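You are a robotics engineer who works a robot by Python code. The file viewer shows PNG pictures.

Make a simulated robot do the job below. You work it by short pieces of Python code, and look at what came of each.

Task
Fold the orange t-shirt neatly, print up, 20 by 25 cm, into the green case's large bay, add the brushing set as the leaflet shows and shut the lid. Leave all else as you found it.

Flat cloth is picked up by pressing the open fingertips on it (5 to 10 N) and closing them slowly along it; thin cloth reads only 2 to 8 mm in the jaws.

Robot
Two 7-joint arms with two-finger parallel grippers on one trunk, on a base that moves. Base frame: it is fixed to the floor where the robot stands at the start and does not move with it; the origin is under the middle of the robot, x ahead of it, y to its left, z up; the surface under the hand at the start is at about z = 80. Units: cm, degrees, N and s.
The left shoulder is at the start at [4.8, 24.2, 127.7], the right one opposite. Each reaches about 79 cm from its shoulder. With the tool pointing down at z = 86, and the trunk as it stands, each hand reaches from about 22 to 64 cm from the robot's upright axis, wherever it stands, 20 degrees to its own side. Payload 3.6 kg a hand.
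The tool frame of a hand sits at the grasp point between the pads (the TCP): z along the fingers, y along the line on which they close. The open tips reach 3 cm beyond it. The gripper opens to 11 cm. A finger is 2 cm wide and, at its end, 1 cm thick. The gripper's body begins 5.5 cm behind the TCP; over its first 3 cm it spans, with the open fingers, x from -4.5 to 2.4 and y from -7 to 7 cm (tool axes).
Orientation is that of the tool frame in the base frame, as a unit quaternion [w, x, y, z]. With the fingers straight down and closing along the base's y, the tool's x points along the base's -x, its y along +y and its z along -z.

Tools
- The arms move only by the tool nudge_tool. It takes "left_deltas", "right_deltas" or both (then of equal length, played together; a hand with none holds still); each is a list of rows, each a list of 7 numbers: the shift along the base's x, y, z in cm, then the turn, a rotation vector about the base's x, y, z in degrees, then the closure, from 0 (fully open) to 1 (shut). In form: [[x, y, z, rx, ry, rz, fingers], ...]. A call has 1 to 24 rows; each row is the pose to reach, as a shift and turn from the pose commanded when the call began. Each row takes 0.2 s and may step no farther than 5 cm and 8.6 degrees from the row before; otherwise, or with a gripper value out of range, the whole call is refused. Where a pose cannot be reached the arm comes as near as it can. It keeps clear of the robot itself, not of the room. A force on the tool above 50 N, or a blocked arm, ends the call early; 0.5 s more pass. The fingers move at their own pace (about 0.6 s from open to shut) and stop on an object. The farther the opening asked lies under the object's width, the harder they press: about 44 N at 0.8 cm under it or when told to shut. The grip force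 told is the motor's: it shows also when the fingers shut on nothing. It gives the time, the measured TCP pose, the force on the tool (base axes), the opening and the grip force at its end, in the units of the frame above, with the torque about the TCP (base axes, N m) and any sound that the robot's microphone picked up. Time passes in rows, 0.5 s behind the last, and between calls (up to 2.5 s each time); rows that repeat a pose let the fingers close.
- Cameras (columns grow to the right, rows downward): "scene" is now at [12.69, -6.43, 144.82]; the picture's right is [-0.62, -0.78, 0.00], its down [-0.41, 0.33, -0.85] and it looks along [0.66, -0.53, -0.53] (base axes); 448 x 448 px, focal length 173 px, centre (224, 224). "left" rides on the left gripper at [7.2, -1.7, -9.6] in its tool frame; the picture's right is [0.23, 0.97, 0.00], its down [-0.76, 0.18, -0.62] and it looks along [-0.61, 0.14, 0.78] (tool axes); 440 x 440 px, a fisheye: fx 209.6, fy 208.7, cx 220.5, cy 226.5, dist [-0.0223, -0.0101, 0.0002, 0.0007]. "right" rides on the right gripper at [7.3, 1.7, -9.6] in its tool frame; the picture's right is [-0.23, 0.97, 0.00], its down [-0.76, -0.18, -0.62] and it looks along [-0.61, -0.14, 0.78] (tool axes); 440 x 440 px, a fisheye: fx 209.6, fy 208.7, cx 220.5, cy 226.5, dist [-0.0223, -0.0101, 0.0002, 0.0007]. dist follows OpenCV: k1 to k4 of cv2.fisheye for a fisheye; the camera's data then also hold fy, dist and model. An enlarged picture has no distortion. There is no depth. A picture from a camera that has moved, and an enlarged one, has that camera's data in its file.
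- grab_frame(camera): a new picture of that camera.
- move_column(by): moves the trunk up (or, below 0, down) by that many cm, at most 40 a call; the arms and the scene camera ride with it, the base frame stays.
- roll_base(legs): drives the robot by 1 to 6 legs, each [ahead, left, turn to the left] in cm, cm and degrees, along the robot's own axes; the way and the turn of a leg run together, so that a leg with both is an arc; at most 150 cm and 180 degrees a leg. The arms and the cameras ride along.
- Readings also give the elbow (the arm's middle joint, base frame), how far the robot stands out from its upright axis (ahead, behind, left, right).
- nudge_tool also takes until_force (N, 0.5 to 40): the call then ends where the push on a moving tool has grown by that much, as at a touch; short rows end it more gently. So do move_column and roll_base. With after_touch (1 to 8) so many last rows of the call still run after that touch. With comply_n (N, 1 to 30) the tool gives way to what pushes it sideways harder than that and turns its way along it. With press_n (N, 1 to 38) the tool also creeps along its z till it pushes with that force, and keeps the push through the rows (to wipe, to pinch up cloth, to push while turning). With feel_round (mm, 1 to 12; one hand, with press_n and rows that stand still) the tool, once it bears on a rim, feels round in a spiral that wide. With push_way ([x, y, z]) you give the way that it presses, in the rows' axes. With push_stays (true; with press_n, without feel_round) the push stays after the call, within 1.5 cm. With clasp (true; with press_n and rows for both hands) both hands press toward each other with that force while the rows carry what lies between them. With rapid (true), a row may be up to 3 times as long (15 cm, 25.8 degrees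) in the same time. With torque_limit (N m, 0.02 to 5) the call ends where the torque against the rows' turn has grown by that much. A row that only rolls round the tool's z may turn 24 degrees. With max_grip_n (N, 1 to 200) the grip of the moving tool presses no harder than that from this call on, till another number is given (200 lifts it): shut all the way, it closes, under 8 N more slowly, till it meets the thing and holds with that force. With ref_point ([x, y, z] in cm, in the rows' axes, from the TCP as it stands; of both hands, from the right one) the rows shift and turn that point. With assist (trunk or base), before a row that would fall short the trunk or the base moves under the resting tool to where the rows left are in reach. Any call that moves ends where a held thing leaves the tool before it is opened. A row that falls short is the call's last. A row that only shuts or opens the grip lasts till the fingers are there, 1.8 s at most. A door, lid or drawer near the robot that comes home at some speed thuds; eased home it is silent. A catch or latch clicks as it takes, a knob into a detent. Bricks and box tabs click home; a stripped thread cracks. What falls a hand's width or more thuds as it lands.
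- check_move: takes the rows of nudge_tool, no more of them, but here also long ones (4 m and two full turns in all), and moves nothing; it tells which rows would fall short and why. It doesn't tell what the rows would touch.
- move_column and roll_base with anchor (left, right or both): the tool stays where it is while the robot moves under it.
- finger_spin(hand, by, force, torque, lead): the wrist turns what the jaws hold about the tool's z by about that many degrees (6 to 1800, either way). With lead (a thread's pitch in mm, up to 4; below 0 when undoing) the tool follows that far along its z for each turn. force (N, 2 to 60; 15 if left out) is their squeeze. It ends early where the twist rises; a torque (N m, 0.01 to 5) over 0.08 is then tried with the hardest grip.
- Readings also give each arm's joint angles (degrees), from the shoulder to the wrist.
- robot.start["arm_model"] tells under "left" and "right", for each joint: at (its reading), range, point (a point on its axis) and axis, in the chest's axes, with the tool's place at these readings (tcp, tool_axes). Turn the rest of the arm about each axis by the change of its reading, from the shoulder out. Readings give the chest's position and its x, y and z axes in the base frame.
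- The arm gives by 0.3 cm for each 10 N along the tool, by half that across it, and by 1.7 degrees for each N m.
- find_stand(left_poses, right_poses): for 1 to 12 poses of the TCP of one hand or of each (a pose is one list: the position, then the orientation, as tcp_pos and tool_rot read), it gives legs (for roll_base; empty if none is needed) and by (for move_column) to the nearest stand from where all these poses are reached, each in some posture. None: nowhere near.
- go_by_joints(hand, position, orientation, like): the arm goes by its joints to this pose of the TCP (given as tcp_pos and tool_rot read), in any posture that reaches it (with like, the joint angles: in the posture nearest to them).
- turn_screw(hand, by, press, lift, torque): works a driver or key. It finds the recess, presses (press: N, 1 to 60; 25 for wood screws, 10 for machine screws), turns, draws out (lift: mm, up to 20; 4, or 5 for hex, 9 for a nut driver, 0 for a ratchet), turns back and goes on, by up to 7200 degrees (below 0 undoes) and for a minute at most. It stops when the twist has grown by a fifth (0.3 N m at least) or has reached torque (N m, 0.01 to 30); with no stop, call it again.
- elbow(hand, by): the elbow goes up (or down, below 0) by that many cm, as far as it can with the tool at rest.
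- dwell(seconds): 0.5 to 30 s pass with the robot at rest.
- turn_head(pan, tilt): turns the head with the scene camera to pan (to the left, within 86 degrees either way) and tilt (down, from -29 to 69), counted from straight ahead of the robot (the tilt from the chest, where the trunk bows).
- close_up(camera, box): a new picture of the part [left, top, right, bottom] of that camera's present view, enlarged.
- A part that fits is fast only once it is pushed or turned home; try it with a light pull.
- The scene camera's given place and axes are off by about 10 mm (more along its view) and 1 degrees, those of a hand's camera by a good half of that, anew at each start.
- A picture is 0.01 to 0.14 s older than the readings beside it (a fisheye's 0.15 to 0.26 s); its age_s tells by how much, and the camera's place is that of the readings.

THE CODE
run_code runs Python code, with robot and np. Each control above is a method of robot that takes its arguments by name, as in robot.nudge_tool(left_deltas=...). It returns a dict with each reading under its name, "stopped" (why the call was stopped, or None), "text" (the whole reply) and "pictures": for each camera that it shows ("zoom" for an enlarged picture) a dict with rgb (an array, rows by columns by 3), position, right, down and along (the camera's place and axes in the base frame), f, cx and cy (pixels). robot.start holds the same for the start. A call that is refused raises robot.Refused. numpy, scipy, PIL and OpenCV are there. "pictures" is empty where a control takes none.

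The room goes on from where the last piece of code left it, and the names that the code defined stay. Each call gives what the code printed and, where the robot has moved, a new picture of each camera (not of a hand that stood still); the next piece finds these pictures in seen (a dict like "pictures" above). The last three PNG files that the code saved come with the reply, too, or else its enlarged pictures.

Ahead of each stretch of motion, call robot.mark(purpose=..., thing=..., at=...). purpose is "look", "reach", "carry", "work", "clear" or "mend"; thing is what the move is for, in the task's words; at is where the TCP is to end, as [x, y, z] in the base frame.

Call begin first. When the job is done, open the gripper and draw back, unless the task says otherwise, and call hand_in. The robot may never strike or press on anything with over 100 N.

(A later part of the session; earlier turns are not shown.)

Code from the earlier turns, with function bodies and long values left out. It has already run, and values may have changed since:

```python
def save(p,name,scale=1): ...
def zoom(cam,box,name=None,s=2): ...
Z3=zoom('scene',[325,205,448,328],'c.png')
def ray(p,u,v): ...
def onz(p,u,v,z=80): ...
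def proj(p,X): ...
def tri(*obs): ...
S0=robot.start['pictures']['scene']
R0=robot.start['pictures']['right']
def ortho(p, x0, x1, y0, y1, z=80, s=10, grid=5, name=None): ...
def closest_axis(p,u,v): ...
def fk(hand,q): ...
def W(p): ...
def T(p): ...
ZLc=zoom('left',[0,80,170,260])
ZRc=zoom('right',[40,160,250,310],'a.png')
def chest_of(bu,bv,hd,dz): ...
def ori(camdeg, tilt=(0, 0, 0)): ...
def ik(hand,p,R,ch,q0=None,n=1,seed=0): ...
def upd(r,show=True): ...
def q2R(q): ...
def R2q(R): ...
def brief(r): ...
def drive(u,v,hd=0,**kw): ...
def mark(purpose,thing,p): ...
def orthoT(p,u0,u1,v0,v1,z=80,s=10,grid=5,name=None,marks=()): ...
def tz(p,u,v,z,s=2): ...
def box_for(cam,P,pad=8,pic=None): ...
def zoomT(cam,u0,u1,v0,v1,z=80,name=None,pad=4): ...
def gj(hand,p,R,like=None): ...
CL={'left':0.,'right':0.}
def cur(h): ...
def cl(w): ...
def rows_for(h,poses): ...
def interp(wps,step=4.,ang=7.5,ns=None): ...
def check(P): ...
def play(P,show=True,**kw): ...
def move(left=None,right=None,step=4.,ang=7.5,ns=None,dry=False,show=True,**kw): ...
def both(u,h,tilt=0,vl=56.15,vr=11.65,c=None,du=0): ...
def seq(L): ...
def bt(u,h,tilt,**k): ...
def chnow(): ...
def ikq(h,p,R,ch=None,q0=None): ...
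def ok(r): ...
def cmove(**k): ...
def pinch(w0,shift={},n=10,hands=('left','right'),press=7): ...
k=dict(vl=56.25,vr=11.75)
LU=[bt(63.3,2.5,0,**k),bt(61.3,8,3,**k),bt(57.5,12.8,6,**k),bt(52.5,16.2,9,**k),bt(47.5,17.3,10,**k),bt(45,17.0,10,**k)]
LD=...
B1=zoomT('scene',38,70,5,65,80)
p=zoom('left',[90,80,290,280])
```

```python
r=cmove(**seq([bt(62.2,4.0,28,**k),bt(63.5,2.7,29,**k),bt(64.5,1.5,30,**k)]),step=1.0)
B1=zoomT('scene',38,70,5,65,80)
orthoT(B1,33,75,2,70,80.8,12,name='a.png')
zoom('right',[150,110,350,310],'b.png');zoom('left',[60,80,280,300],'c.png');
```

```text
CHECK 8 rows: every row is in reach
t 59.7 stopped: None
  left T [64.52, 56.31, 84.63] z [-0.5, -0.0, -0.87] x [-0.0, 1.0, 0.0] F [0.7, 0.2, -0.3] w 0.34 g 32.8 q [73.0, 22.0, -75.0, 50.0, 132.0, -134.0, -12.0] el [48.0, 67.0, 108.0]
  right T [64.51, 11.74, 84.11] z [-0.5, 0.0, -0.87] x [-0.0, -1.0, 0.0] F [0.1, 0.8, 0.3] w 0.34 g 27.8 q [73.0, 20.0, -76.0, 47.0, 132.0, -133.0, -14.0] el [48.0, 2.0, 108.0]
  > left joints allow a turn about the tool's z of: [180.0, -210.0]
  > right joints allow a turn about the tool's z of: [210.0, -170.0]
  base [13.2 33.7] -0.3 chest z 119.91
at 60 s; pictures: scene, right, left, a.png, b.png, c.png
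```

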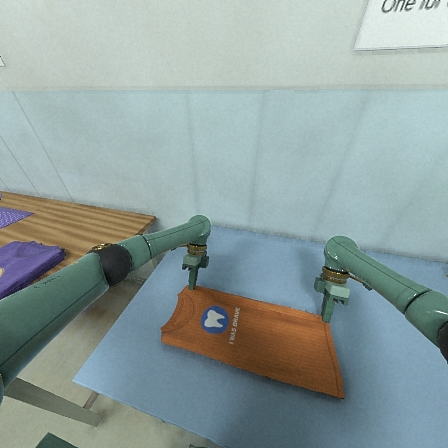

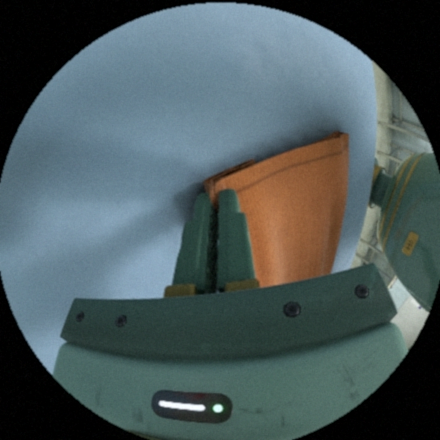

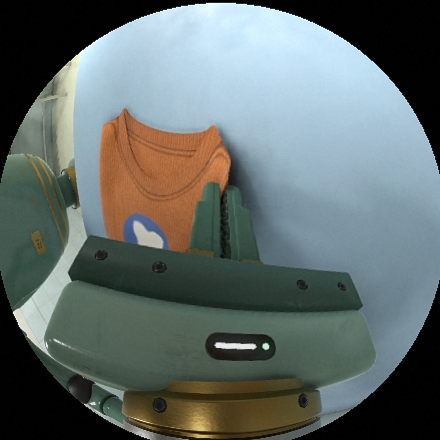

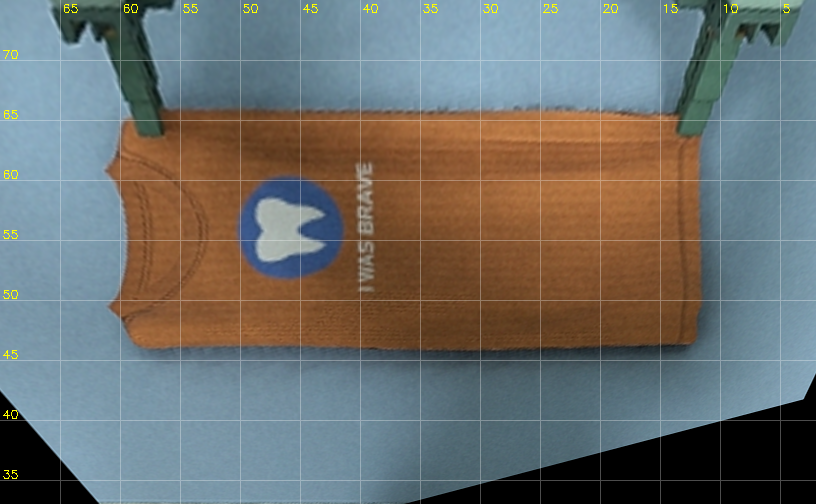

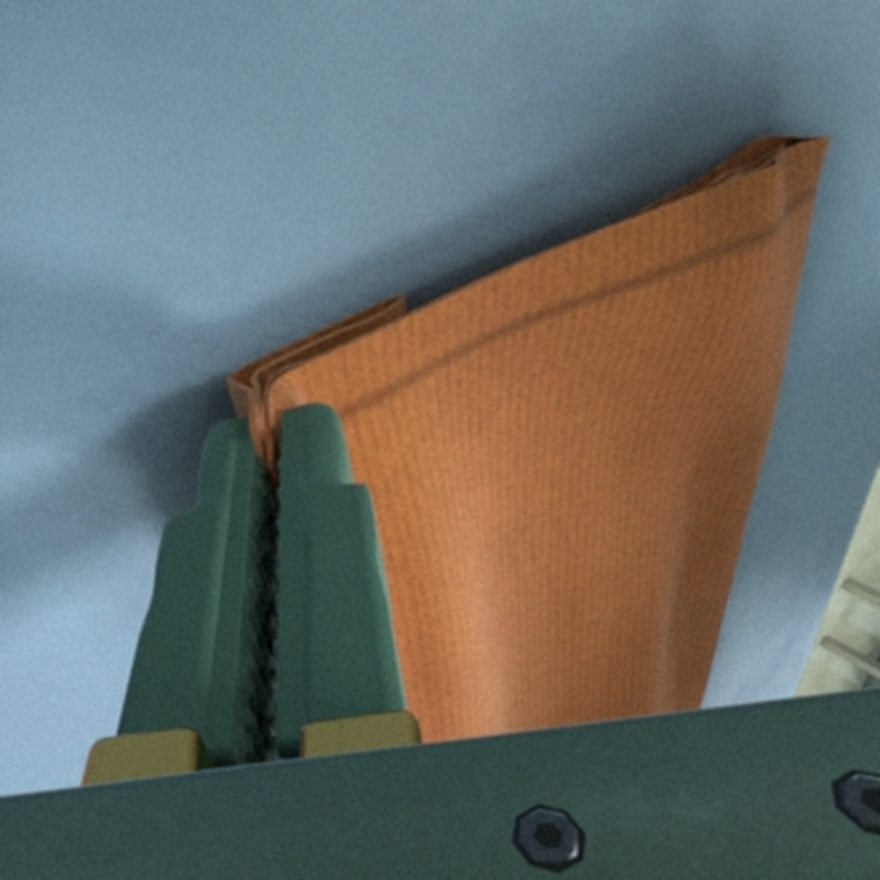

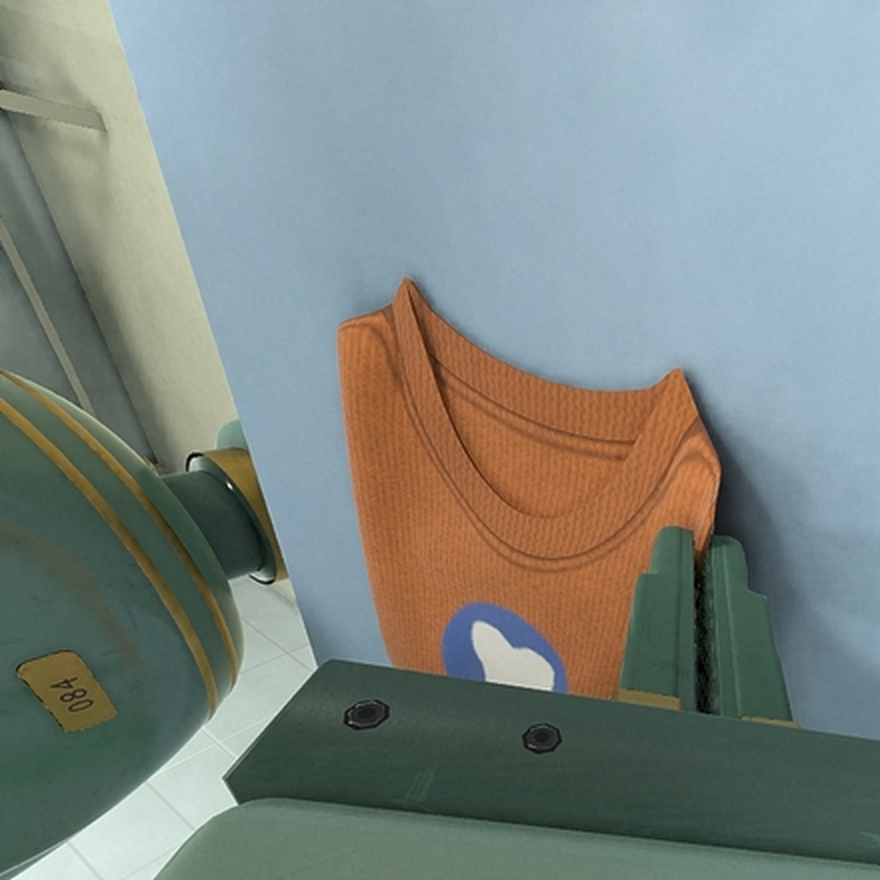

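```python
mark('clear','orange t-shirt',[62,14,93])
L=[bt(64.5,1.5,30,c=cl(2.0),**k),bt(65.2,2.4,18,**k),bt(64.5,5,8,**k),bt(61,9,0,c=cl(4.6),vl=55,vr=13)]
r=cmove(**seq(L),ns=[3,3,2,3])
B1=zoomT('scene',40,70,8,63,80,'a.png')
orthoT(B1,33,75,2,70,81,14,name='b.png');
```

```text
CHECK 11 rows: every row is in reach
t 62.5 stopped: None
  left T [60.99, 55.06, 92.55] z [0.0, 0.0, -1.0] x [0.01, 1.0, 0.0] F [0.2, -0.1, 0.5] w 4.56 g 0.0 q [72.0, 44.0, -70.0, 104.0, 112.0, -117.0, 5.0] el [43.0, 77.0, 110.0]
  right T [60.97, 13.02, 91.99] z [-0.0, -0.0, -1.0] x [-0.0, -1.0, 0.0] F [0.3, -0.5, 0.0] w 4.64 g 0.0 q [71.0, 42.0, -70.0, 103.0, 111.0, -117.0, 6.0] el [43.0, -9.0, 109.0]
  > left joints allow a turn about the tool's z of: [200.0, -170.0]
  > right joints allow a turn about the tool's z of: [170.0, -190.0]
  base [13.2 33.7] -0.3 chest z 119.87
at 62 s; pictures: scene, right, left, a.png, b.png
```

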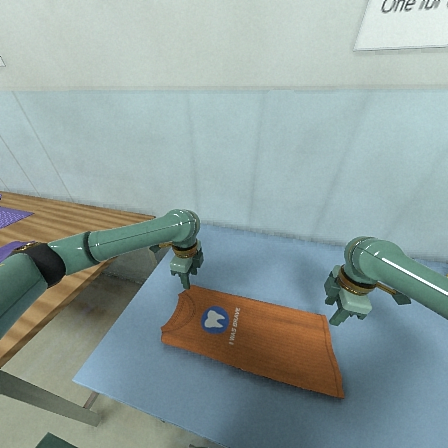

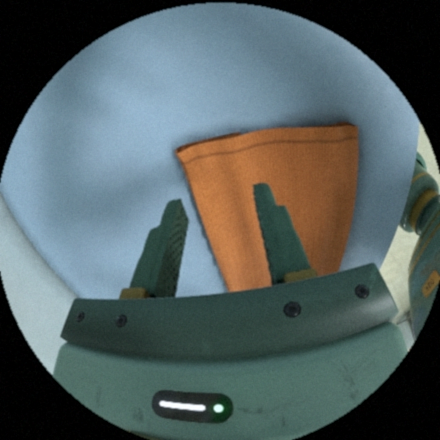

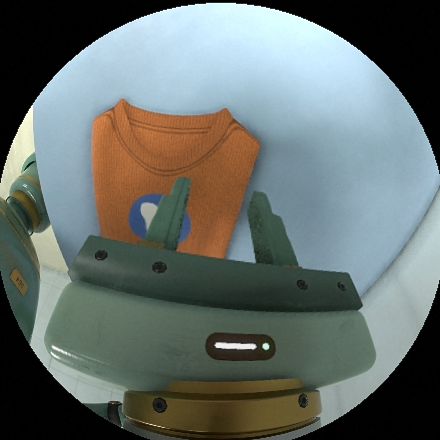

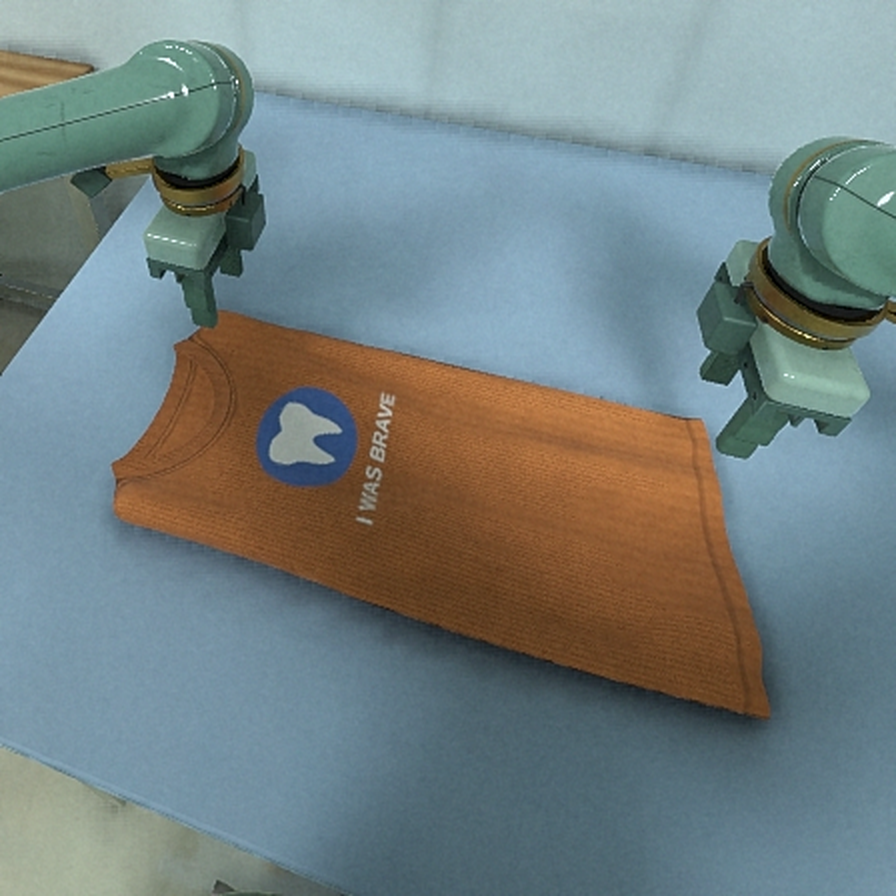

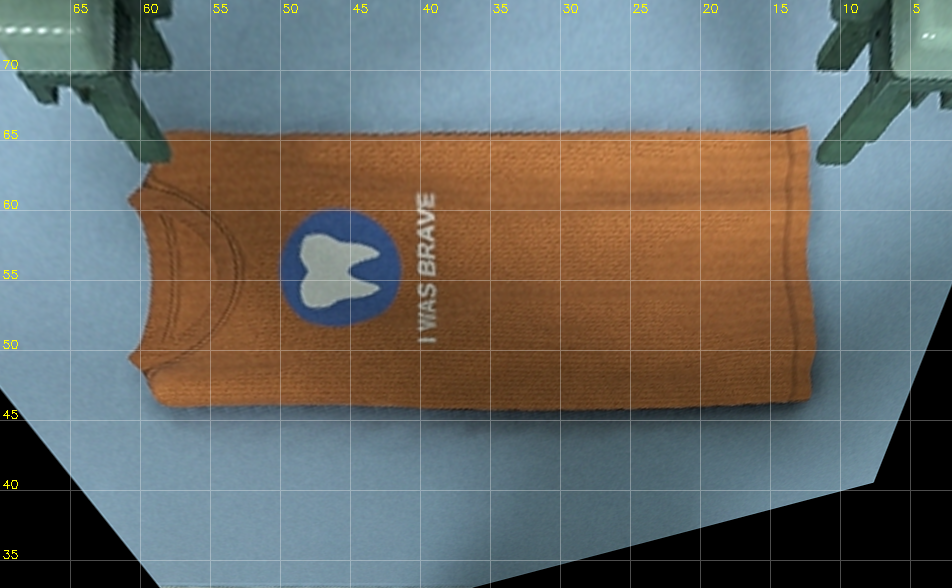

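```python
Z0=dict(S0);Z0.update(f=456.8,cx=142.3,cy=168.7)
def triT(*obs):
    X,e=tri(*[(p,u/2,v/2) for p,u,v in obs]);return T(X),e
np.set_printoptions(precision=2)
print('lid top-left',triT((Z0,223,148),(Z3,798,58),(ZLc,297,819)))
print('lid bottom-left',triT((Z0,272,447),(Z3,503,605),(ZLc,452,657)))
print('case FL top',triT((Z0,497,652),(ZLc,387,405),(ZRc,598,287)))
print('case FL bottom',triT((Z0,487,713),(ZLc,432,413),(ZRc,618,247)))
print('case BL top',triT((Z0,276,457),(Z3,503,627),(ZLc,447,650)))
print('case FR top',triT((Z0,783,462),(ZRc,143,351)))
print('leaflet top-left',triT((Z0,162,201),(Z3,532,94),(ZLc,402,829)))
print('leaflet bottom-left',triT((Z0,243,469),(Z3,394,598),(ZLc,485,674)))
print('leaflet base back',triT((Z0,159,388),(Z3,289,374),(ZLc,502,753)))
print('timer top',triT((Z0,121,371),(Z3,240,318)))
orthoT(ZLc,35,80,-92,-40,80.5,16,name='a.png');orthoT(ZLc,35,80,-92,-40,87,16,name='b.png');orthoT(ZRc,35,80,-92,-40,80.5,16,name='c.png');
```

```text
lid top-left (array([ 82.63, -47.49, 114.61]), [0.67, 0.42, 0.28])
lid bottom-left (array([ 72.71, -45.97,  86.65]), [0.59, 0.61, 0.16])
case FL top (array([ 42.34, -47.34,  85.22]), [0.66, 0.23, 0.57])
case FL bottom (array([ 42.15, -47.34,  77.91]), [0.65, 0.1, 0.64])
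case BL top (array([ 71.48, -45.84,  86.53]), [0.34, 0.88, 0.63])
case FR top (array([ 27.45, -45.7 , 116.18]), [0.08, 0.08])
leaflet top-left (array([ 96.37, -47.76, 104.32]), [0.77, 0.51, 0.29])
leaflet bottom-left (array([ 79.8 , -46.98,  78.35]), [0.64, 0.66, 0.16])
leaflet base back (array([100.07, -47.34,  77.66]), [0.61, 0.63, 0.18])
timer top (array([105.28, -44.94,  78.27]), [0.66, 0.66])
at 62 s; pictures: a.png, b.png, c.png
```

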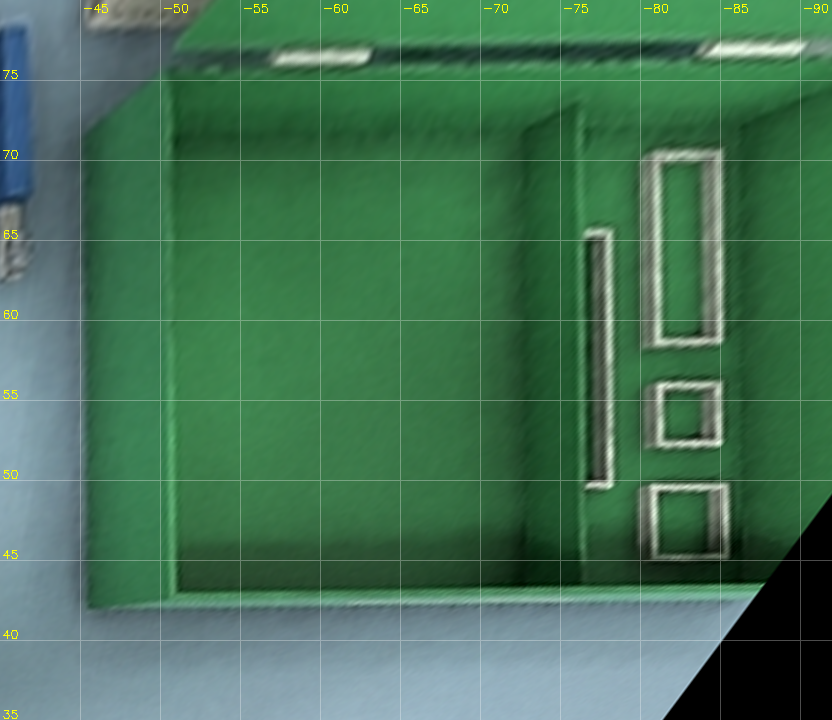

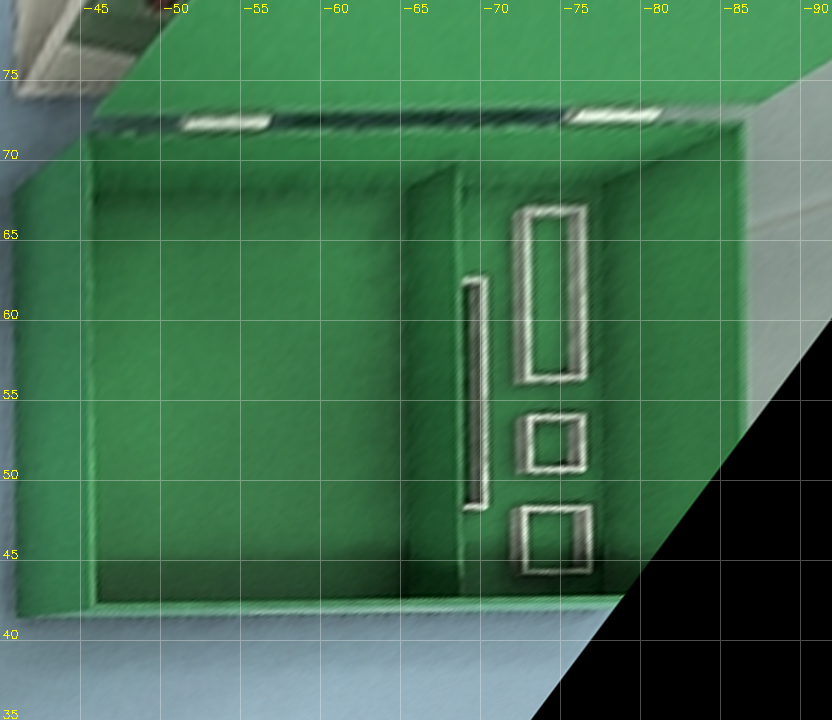

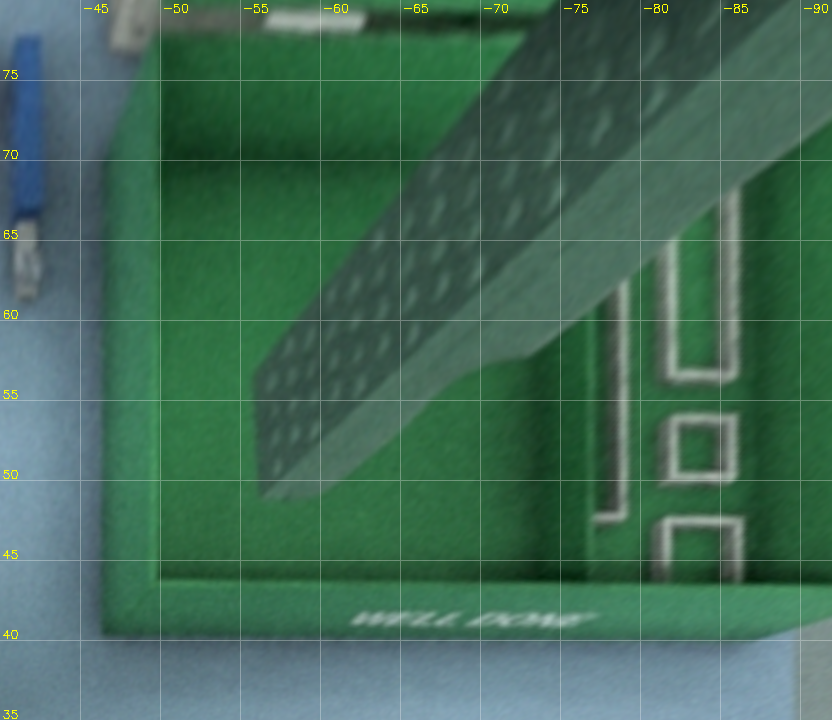

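```python
for uv in[(335,0),(365,60),(398,120)]: print('wall foot',tz(ZRc,*uv,0))
print('wall foot L',tz(ZLc,320,150,0),tz(ZLc,358,285,0))
print('leg foot',tz(ZRc,524,78,0),tz(Z0,650,896,20))
print('S0 leg',T(onz(S0,289,341,0)),'wall',T(onz(S0,320,325,0)),T(onz(S0,338,352,0)))
orthoT(R0,-40,70,-170,-40,0,6,10,name='a.png')
ql=ikq('left',[46.8,35.2,83.6],ori(180));qr=ikq('right',[63.4,35.2,83.1],ori(0));print(ql,qr)
ch2=chest_of(15,-59.5,0,-8)
for u,z,t in[(70,108,-15),(60,98,-15),(46.8,85,-8)]:
    print(ikq('left',[u,-51.2,z],ori(90,(0,t,0)),ch2),ikq('right',[u,-67.8,z],ori(-90,(0,t,0)),ch2))
```

```text
wall foot [  16.96 -111.97    0.  ]
wall foot [  26.64 -112.43    0.  ]
wall foot [  37.56 -112.34    0.  ]
wall foot L [  10.03 -112.6     0.  ] [  28.62 -111.93    0.  ]
leg foot [ 34.71 -83.52   0.  ] [ 37.06 -81.01  20.  ]
S0 leg [ 37.86 -83.58   0.  ] wall [  30.78 -114.24    0.  ] [  12.83 -106.5     0.  ]
(0.0, [63.0, 17.0, -88.0, 111.0, 94.0, -115.0, 131.0], [46.0, 64.0, 102.0]) (0.0, [68.0, 2.0, -77.0, 67.0, 92.0, -107.0, -85.0], [47.0, 11.0, 105.0])
(0.0, [90.0, 19.0, -72.0, 83.0, 113.0, -123.0, 13.0], [50.0, -28.0, 118.0]) (0.0, [90.0, 19.0, -71.0, 83.0, 113.0, -124.0, 13.0], [50.0, -91.0, 118.0])
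(0.0, [78.0, 27.0, -77.0, 110.0, 104.0, -120.0, 29.0], [47.0, -24.0, 112.0]) (0.0, [77.0, 27.0, -77.0, 110.0, 104.0, -120.0, 29.0], [48.0, -95.0, 112.0])
(0.0, [56.0, 30.0, -84.0, 124.0, 87.0, -119.0, 40.0], [42.0, -22.0, 102.0]) (0.0, [56.0, 30.0, -84.0, 124.0, 87.0, -119.0, 40.0], [42.0, -97.0, 102.0])
at 62 s; pictures: a.png
```

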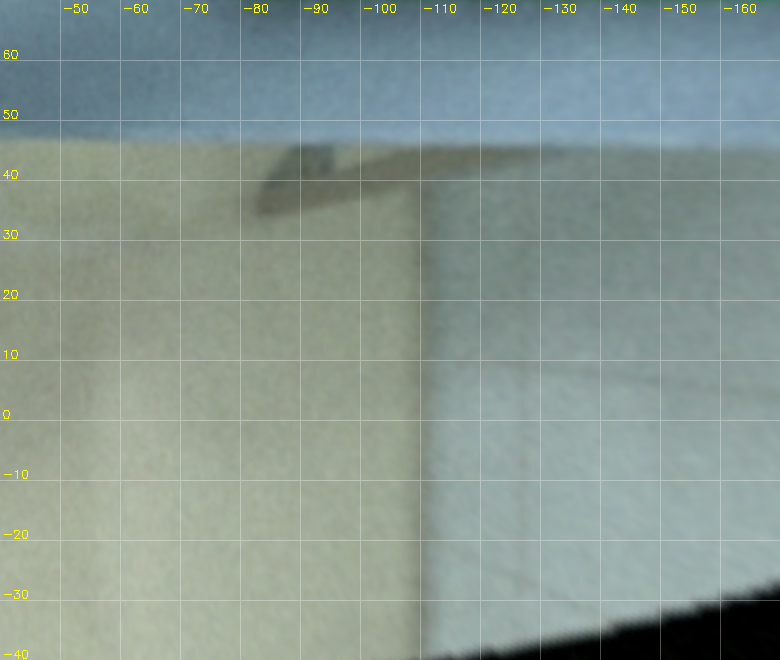

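```python
mark('reach','orange t-shirt, half line',[63.4,35.2,88])
r=cmove(left=[([52,46,92],ori(135),cl(6)),([46.9,35.2,89],ori(180),None)],right=[([63,24,92],ori(-45),cl(6)),([63.4,35.2,88.5],ori(0),None)],ang=8)
orthoT(robot.grab_frame(camera='left')['pictures']['left'],36,70,5,65,81,14,name='a.png',marks=[(46.9,35.2)]);orthoT(robot.grab_frame(camera='right')['pictures']['right'],40,75,5,65,81,14,name='b.png',marks=[(63.4,35.2)]);
```

```text
CHECK 12 rows: every row is in reach
t 65.6 stopped: None
  left T [46.88, 35.11, 89.04] z [-0.0, 0.0, -1.0] x [-1.0, -0.0, 0.0] F [-0.1, 0.1, 0.1] w 6.0 g 0.2 q [80.0, 17.0, -95.0, 116.0, 104.0, -108.0, 135.0] el [49.0, 64.0, 110.0]
  right T [63.47, 35.13, 88.5] z [-0.01, -0.0, -1.0] x [1.0, -0.0, -0.01] F [0.0, 0.0, 0.2] w 6.04 g 0.1 q [68.0, 2.0, -68.0, 72.0, 97.0, -122.0, -76.0] el [48.0, 11.0, 105.0]
  > left joints allow a turn about the tool's z of: [320.0, -40.0]
  > right joints allow a turn about the tool's z of: [250.0, -90.0]
  base [13.2 33.7] -0.3 chest z 119.83
at 66 s; pictures: scene, right, left, a.png, b.png
```

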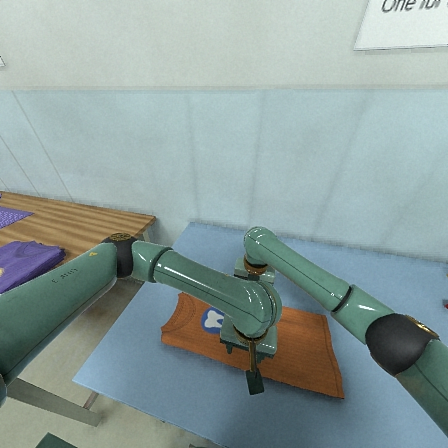

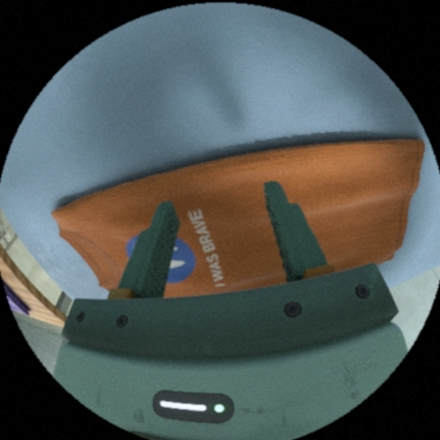

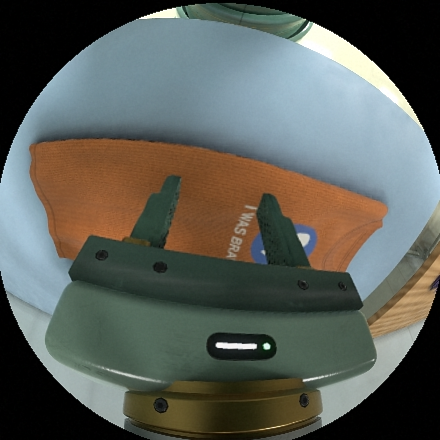

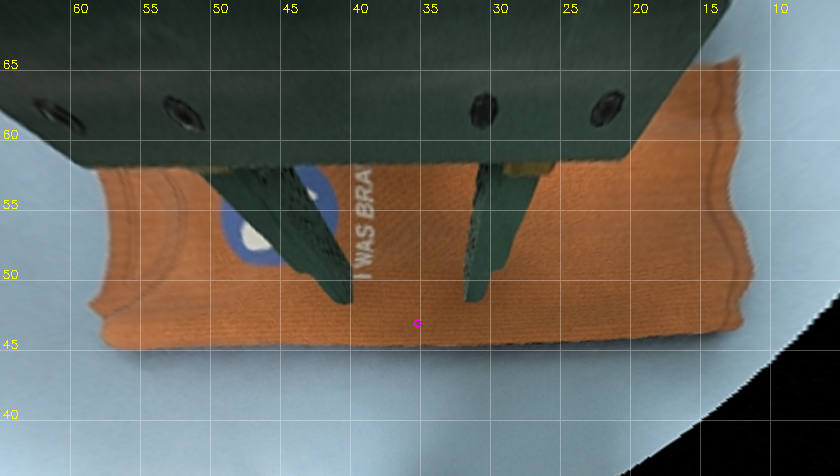

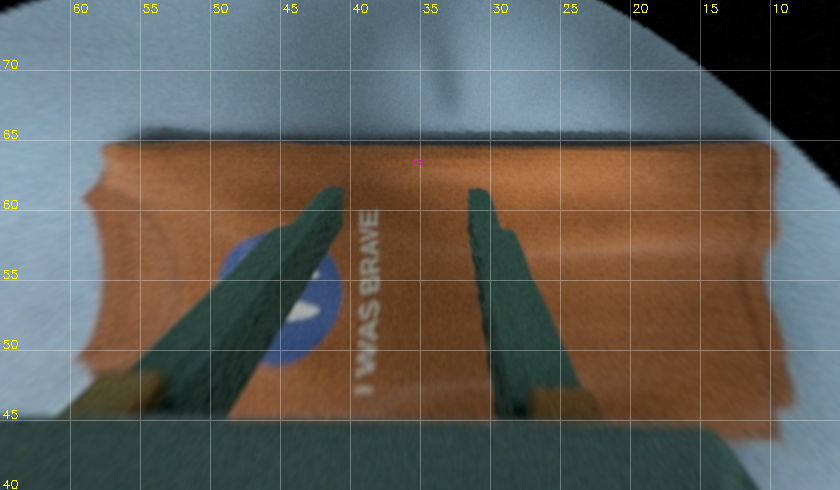

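```python
mark('reach','orange t-shirt, half line',[62.7,34.9,83.5])
r=cmove(left=[([47.4,35.2,84.9],ori(180),None)],right=[([62.7,34.9,84.4],ori(0),None)],ns=[3])
c=cl(6)
r=upd(robot.nudge_tool(left_deltas=[[0,0,0,0,0,0,c]]*7,right_deltas=[[0,0,0,0,0,0,c]]*7,press_n=8))
zoom('right',[120,120,320,320],'a.png');zoom('left',[120,120,320,320],'b.png');
```

```text
CHECK 3 rows: every row is in reach
t 67.2 stopped: None
  left T [47.42, 35.24, 84.86] z [-0.0, 0.0, -1.0] x [-1.0, -0.0, 0.0] F [0.2, 0.0, 0.4] w 6.0 g 0.2 q [73.0, 17.0, -95.0, 111.0, 97.0, -106.0, 130.0] el [48.0, 64.0, 106.0]
  right T [62.68, 34.93, 84.5] z [0.0, 0.0, -1.0] x [1.0, -0.0, 0.0] F [0.0, 0.0, 0.2] w 6.04 g 0.2 q [64.0, 2.0, -69.0, 72.0, 90.0, -116.0, -80.0] el [46.0, 11.0, 103.0]
  > left joints allow a turn about the tool's z of: [300.0, -40.0]
  > right joints allow a turn about the tool's z of: [250.0, -90.0]
  base [13.2 33.7] -0.3 chest z 119.87
t 68.8 stopped: None
  left T [47.39, 35.2, 83.66] z [0.0, 0.0, -1.0] x [-1.0, 0.0, -0.0] F [0.0, 1.3, 5.9] w 6.0 g 0.1 q [71.0, 17.0, -96.0, 110.0, 95.0, -105.0, 129.0] el [48.0, 64.0, 106.0]
  right T [62.67, 34.95, 83.15] z [0.0, 0.0, -1.0] x [1.0, -0.0, 0.0] F [-0.3, -1.0, 8.0] w 6.02 g 0.1 q [62.0, 2.0, -69.0, 70.0, 88.0, -114.0, -83.0] el [46.0, 11.0, 102.0]
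  > left_mean force: [-0.06, 0.32, 1.97]
  > right_mean force: [0.27, -0.23, 1.93]
  > left joints allow a turn about the tool's z of: [300.0, -40.0]
  > right joints allow a turn about the tool's z of: [260.0, -80.0]
  base [13.2 33.7] -0.3 chest z 119.9
at 69 s; pictures: scene, right, left, a.png, b.png
```

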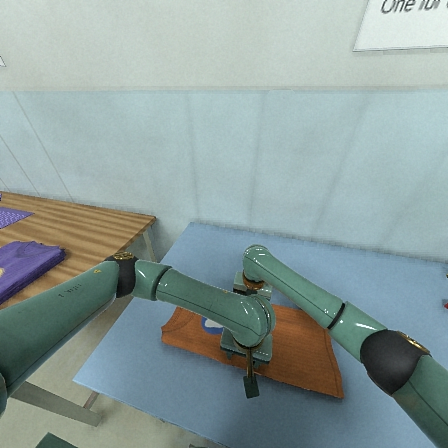

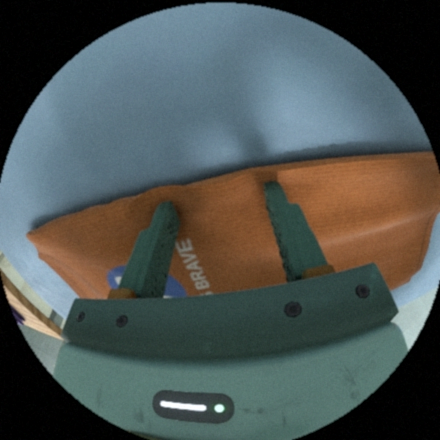

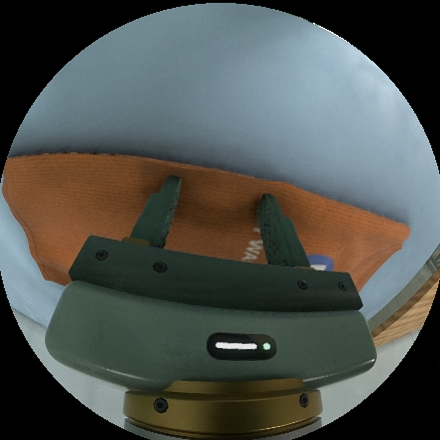

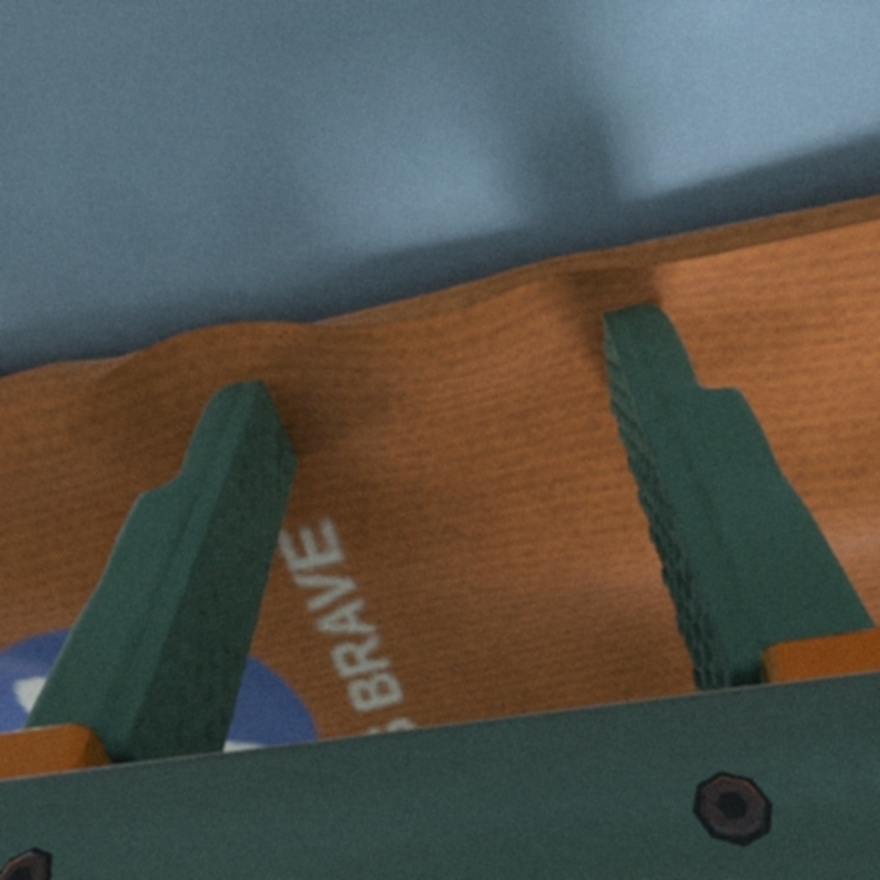

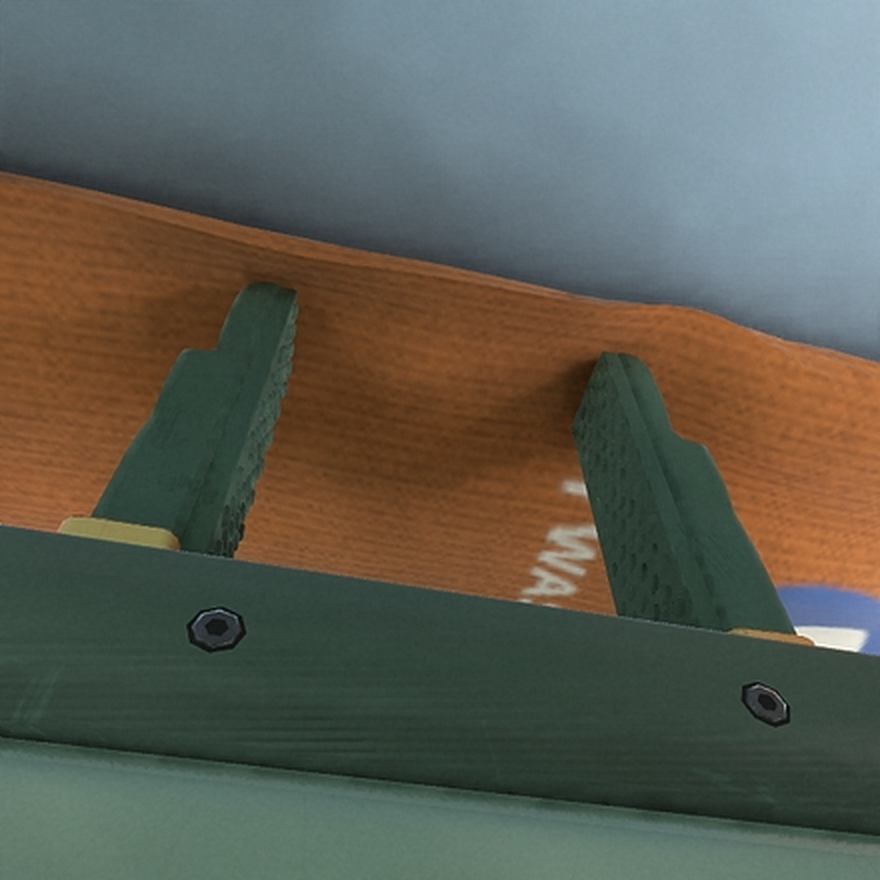

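```python
def pinch(w0,shift={},n=10,hands=('left','right'),press=7,wl=1.2):
    kw={}
    ws=list(np.linspace(w0,wl,n+1)[1:])+[0,0,0]
    for h in hands:
        s=W(shift.get(h,[0,0,0]));rows=[]
        for w in ws:
            t=min(1,(w0-w)/(w0-0.6))
            rows.append([float(s[0]*t),float(s[1]*t),0,0,0,0,cl(w)])
        kw[h+'_deltas']=rows;CL[h]=1.
    return upd(robot.nudge_tool(press_n=press,**kw))
mark('work','pinch the orange t-shirt',[62.7,37.5,83.2])
r=pinch(6,{'left':[0,2.6,0],'right':[0,2.6,0]},n=11,press=8)
zoom('right',[130,120,310,300],'a.png');zoom('left',[130,120,310,300],'b.png');zoomT('scene',40,70,8,63,80,'c.png');
```

```text
t 71.8 stopped: None
  left T [47.4, 37.73, 83.66] z [0.0, -0.01, -1.0] x [-1.0, -0.0, -0.0] F [-0.2, -1.9, 8.1] w 0.65 g 15.6 q [71.0, 22.0, -96.0, 114.0, 94.0, -104.0, 127.0] el [47.0, 67.0, 106.0]
  right T [62.63, 37.51, 83.14] z [0.0, 0.0, -1.0] x [1.0, 0.0, 0.0] F [0.4, -2.0, 8.0] w 0.7 g 25.6 q [63.0, -3.0, -70.0, 65.0, 86.0, -112.0, -84.0] el [46.0, 14.0, 103.0]
  > left_mean force: [-0.15, -1.98, 8.23]
  > right_mean force: [0.41, -1.84, 7.96]
  > left joints allow a turn about the tool's z of: [300.0, -40.0]
  > right joints allow a turn about the tool's z of: [260.0, -80.0]
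  base [13.2 33.7] -0.3 chest z 119.89
at 72 s; pictures: scene, right, left, a.png, b.png, c.png
```

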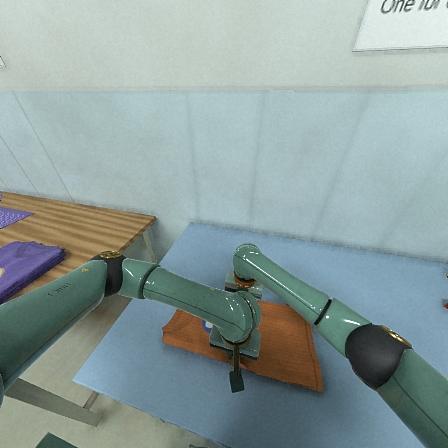

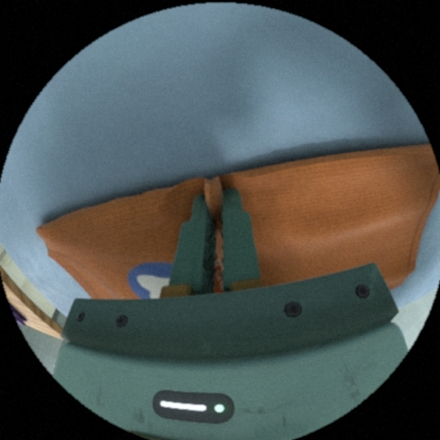

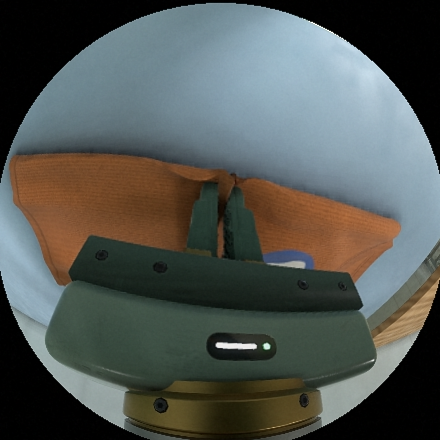

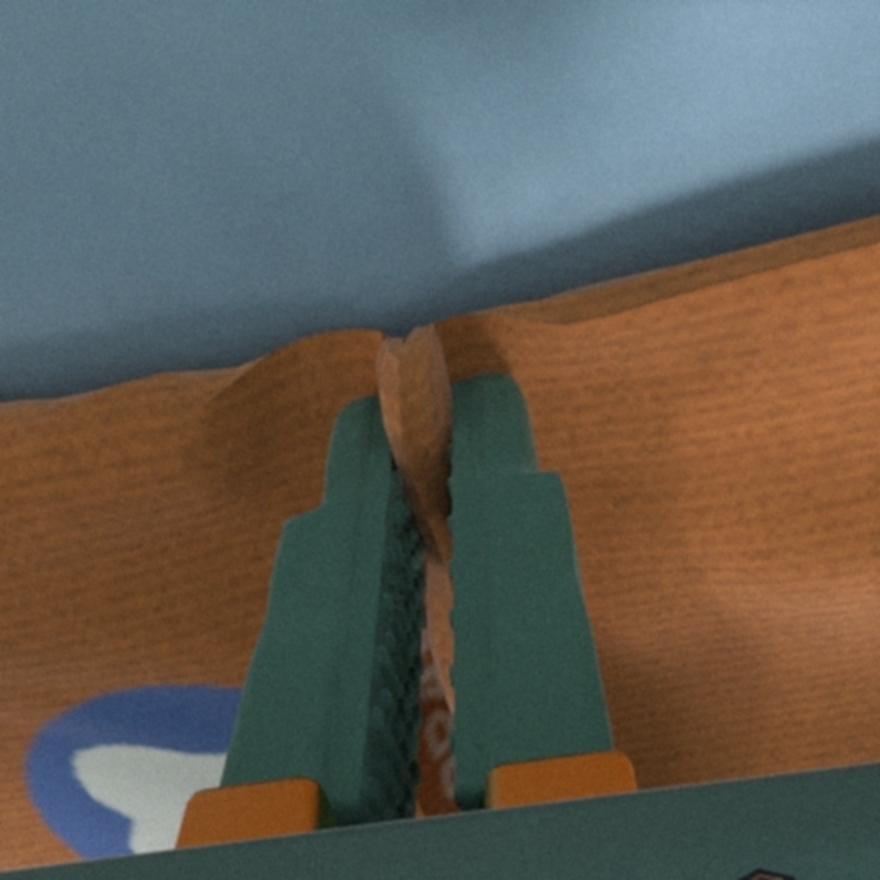

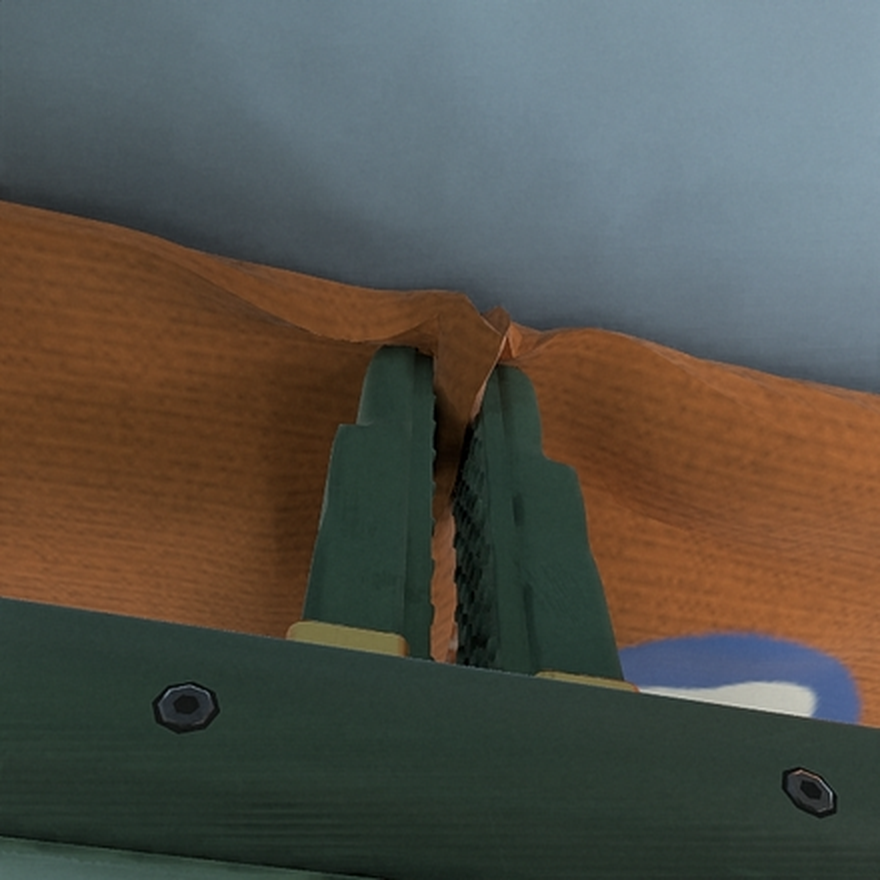

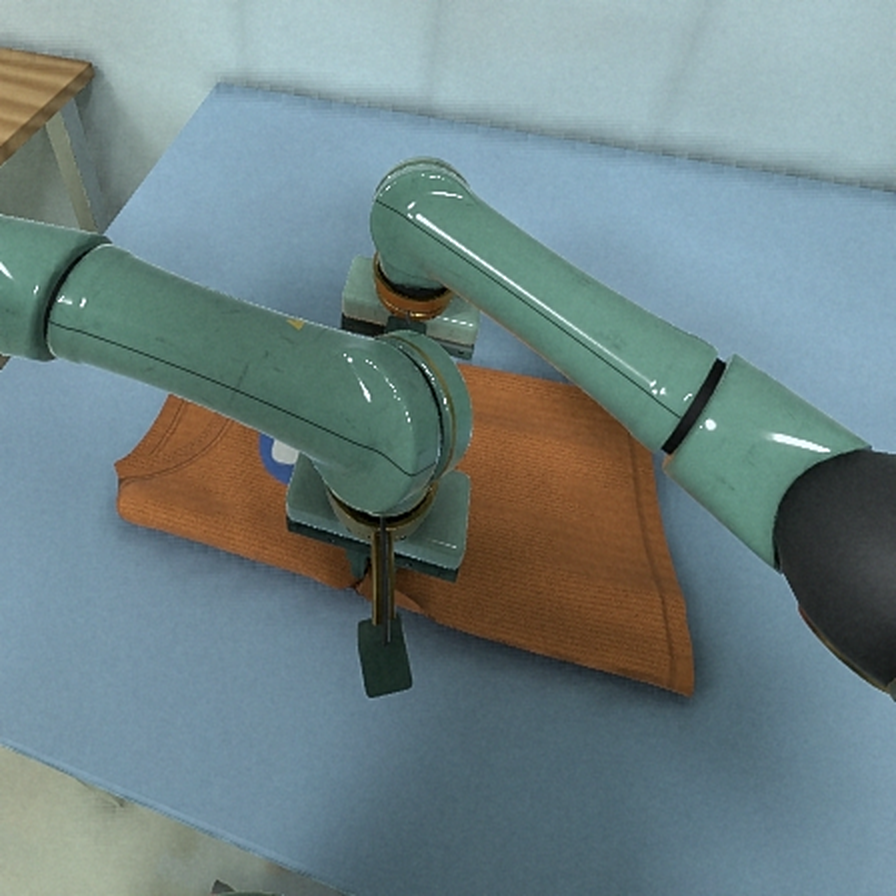

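```python
def pair(u,v,h,az,tilt=0,half=7.7,c=None,dz=(83.62,83.1)):
    # az: azimuth of the left hand seen from the middle (180 at the pick, 90 at the case); h: height of the tips over the table
    a=np.radians(az);d=np.array([np.cos(a),np.sin(a),0])*half
    zz=h-3+3*np.cos(np.radians(tilt));tv=np.array([np.cos(a),np.sin(a),0])*tilt
    return (np.array([u,v,dz[0]+zz])+d,ori(az,tv),c),(np.array([u,v,dz[1]+zz])-d,ori(az-180,tv),c)
L1=[pair(55,37.7,2.5,180),pair(55,39,8,180),pair(54.5,40.5,16,180),pair(54,41,26,180)]
L2=[pair(53.5,39,29,157),pair(53.5,37,31,135),pair(54,35,31.5,112),pair(55,33.7,31.5,90)]
move(**seq(L1+L2),step=2,ang=5,dry=True)
mark('work','fold the t-shirt in half',[61.7,41,109])
r=cmove(**seq(L1),step=1.8)
zoom('right',[120,80,320,280],'a.png');zoom('left',[120,80,320,280],'b.png');zoomT('scene',40,70,20,60,92,'c.png');
```

```text
CHECK 36 rows: every row is in reach
CHECK 17 rows: every row is in reach
t 75.7 stopped: None
  left T [46.32, 41.13, 109.3] z [-0.0, 0.01, -1.0] x [-1.0, 0.0, 0.0] F [-0.1, -0.3, -0.2] w 0.63 g 15.7 q [111.0, 28.0, -84.0, 127.0, 144.0, -114.0, 137.0] el [48.0, 70.0, 126.0]
  right T [61.79, 41.06, 108.75] z [-0.0, -0.0, -1.0] x [1.0, -0.0, -0.0] F [0.0, -0.1, -0.3] w 0.7 g 25.6 q [96.0, -7.0, -70.0, 68.0, 133.0, -138.0, -54.0] el [51.0, 16.0, 119.0]
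  > left joints allow a turn about the tool's z of: [340.0, -90.0]
  > right joints allow a turn about the tool's z of: [260.0, -130.0]
  base [13.2 33.7] -0.3 chest z 119.73
at 77 s; pictures: scene, right, left, a.png, b.png, c.png
```

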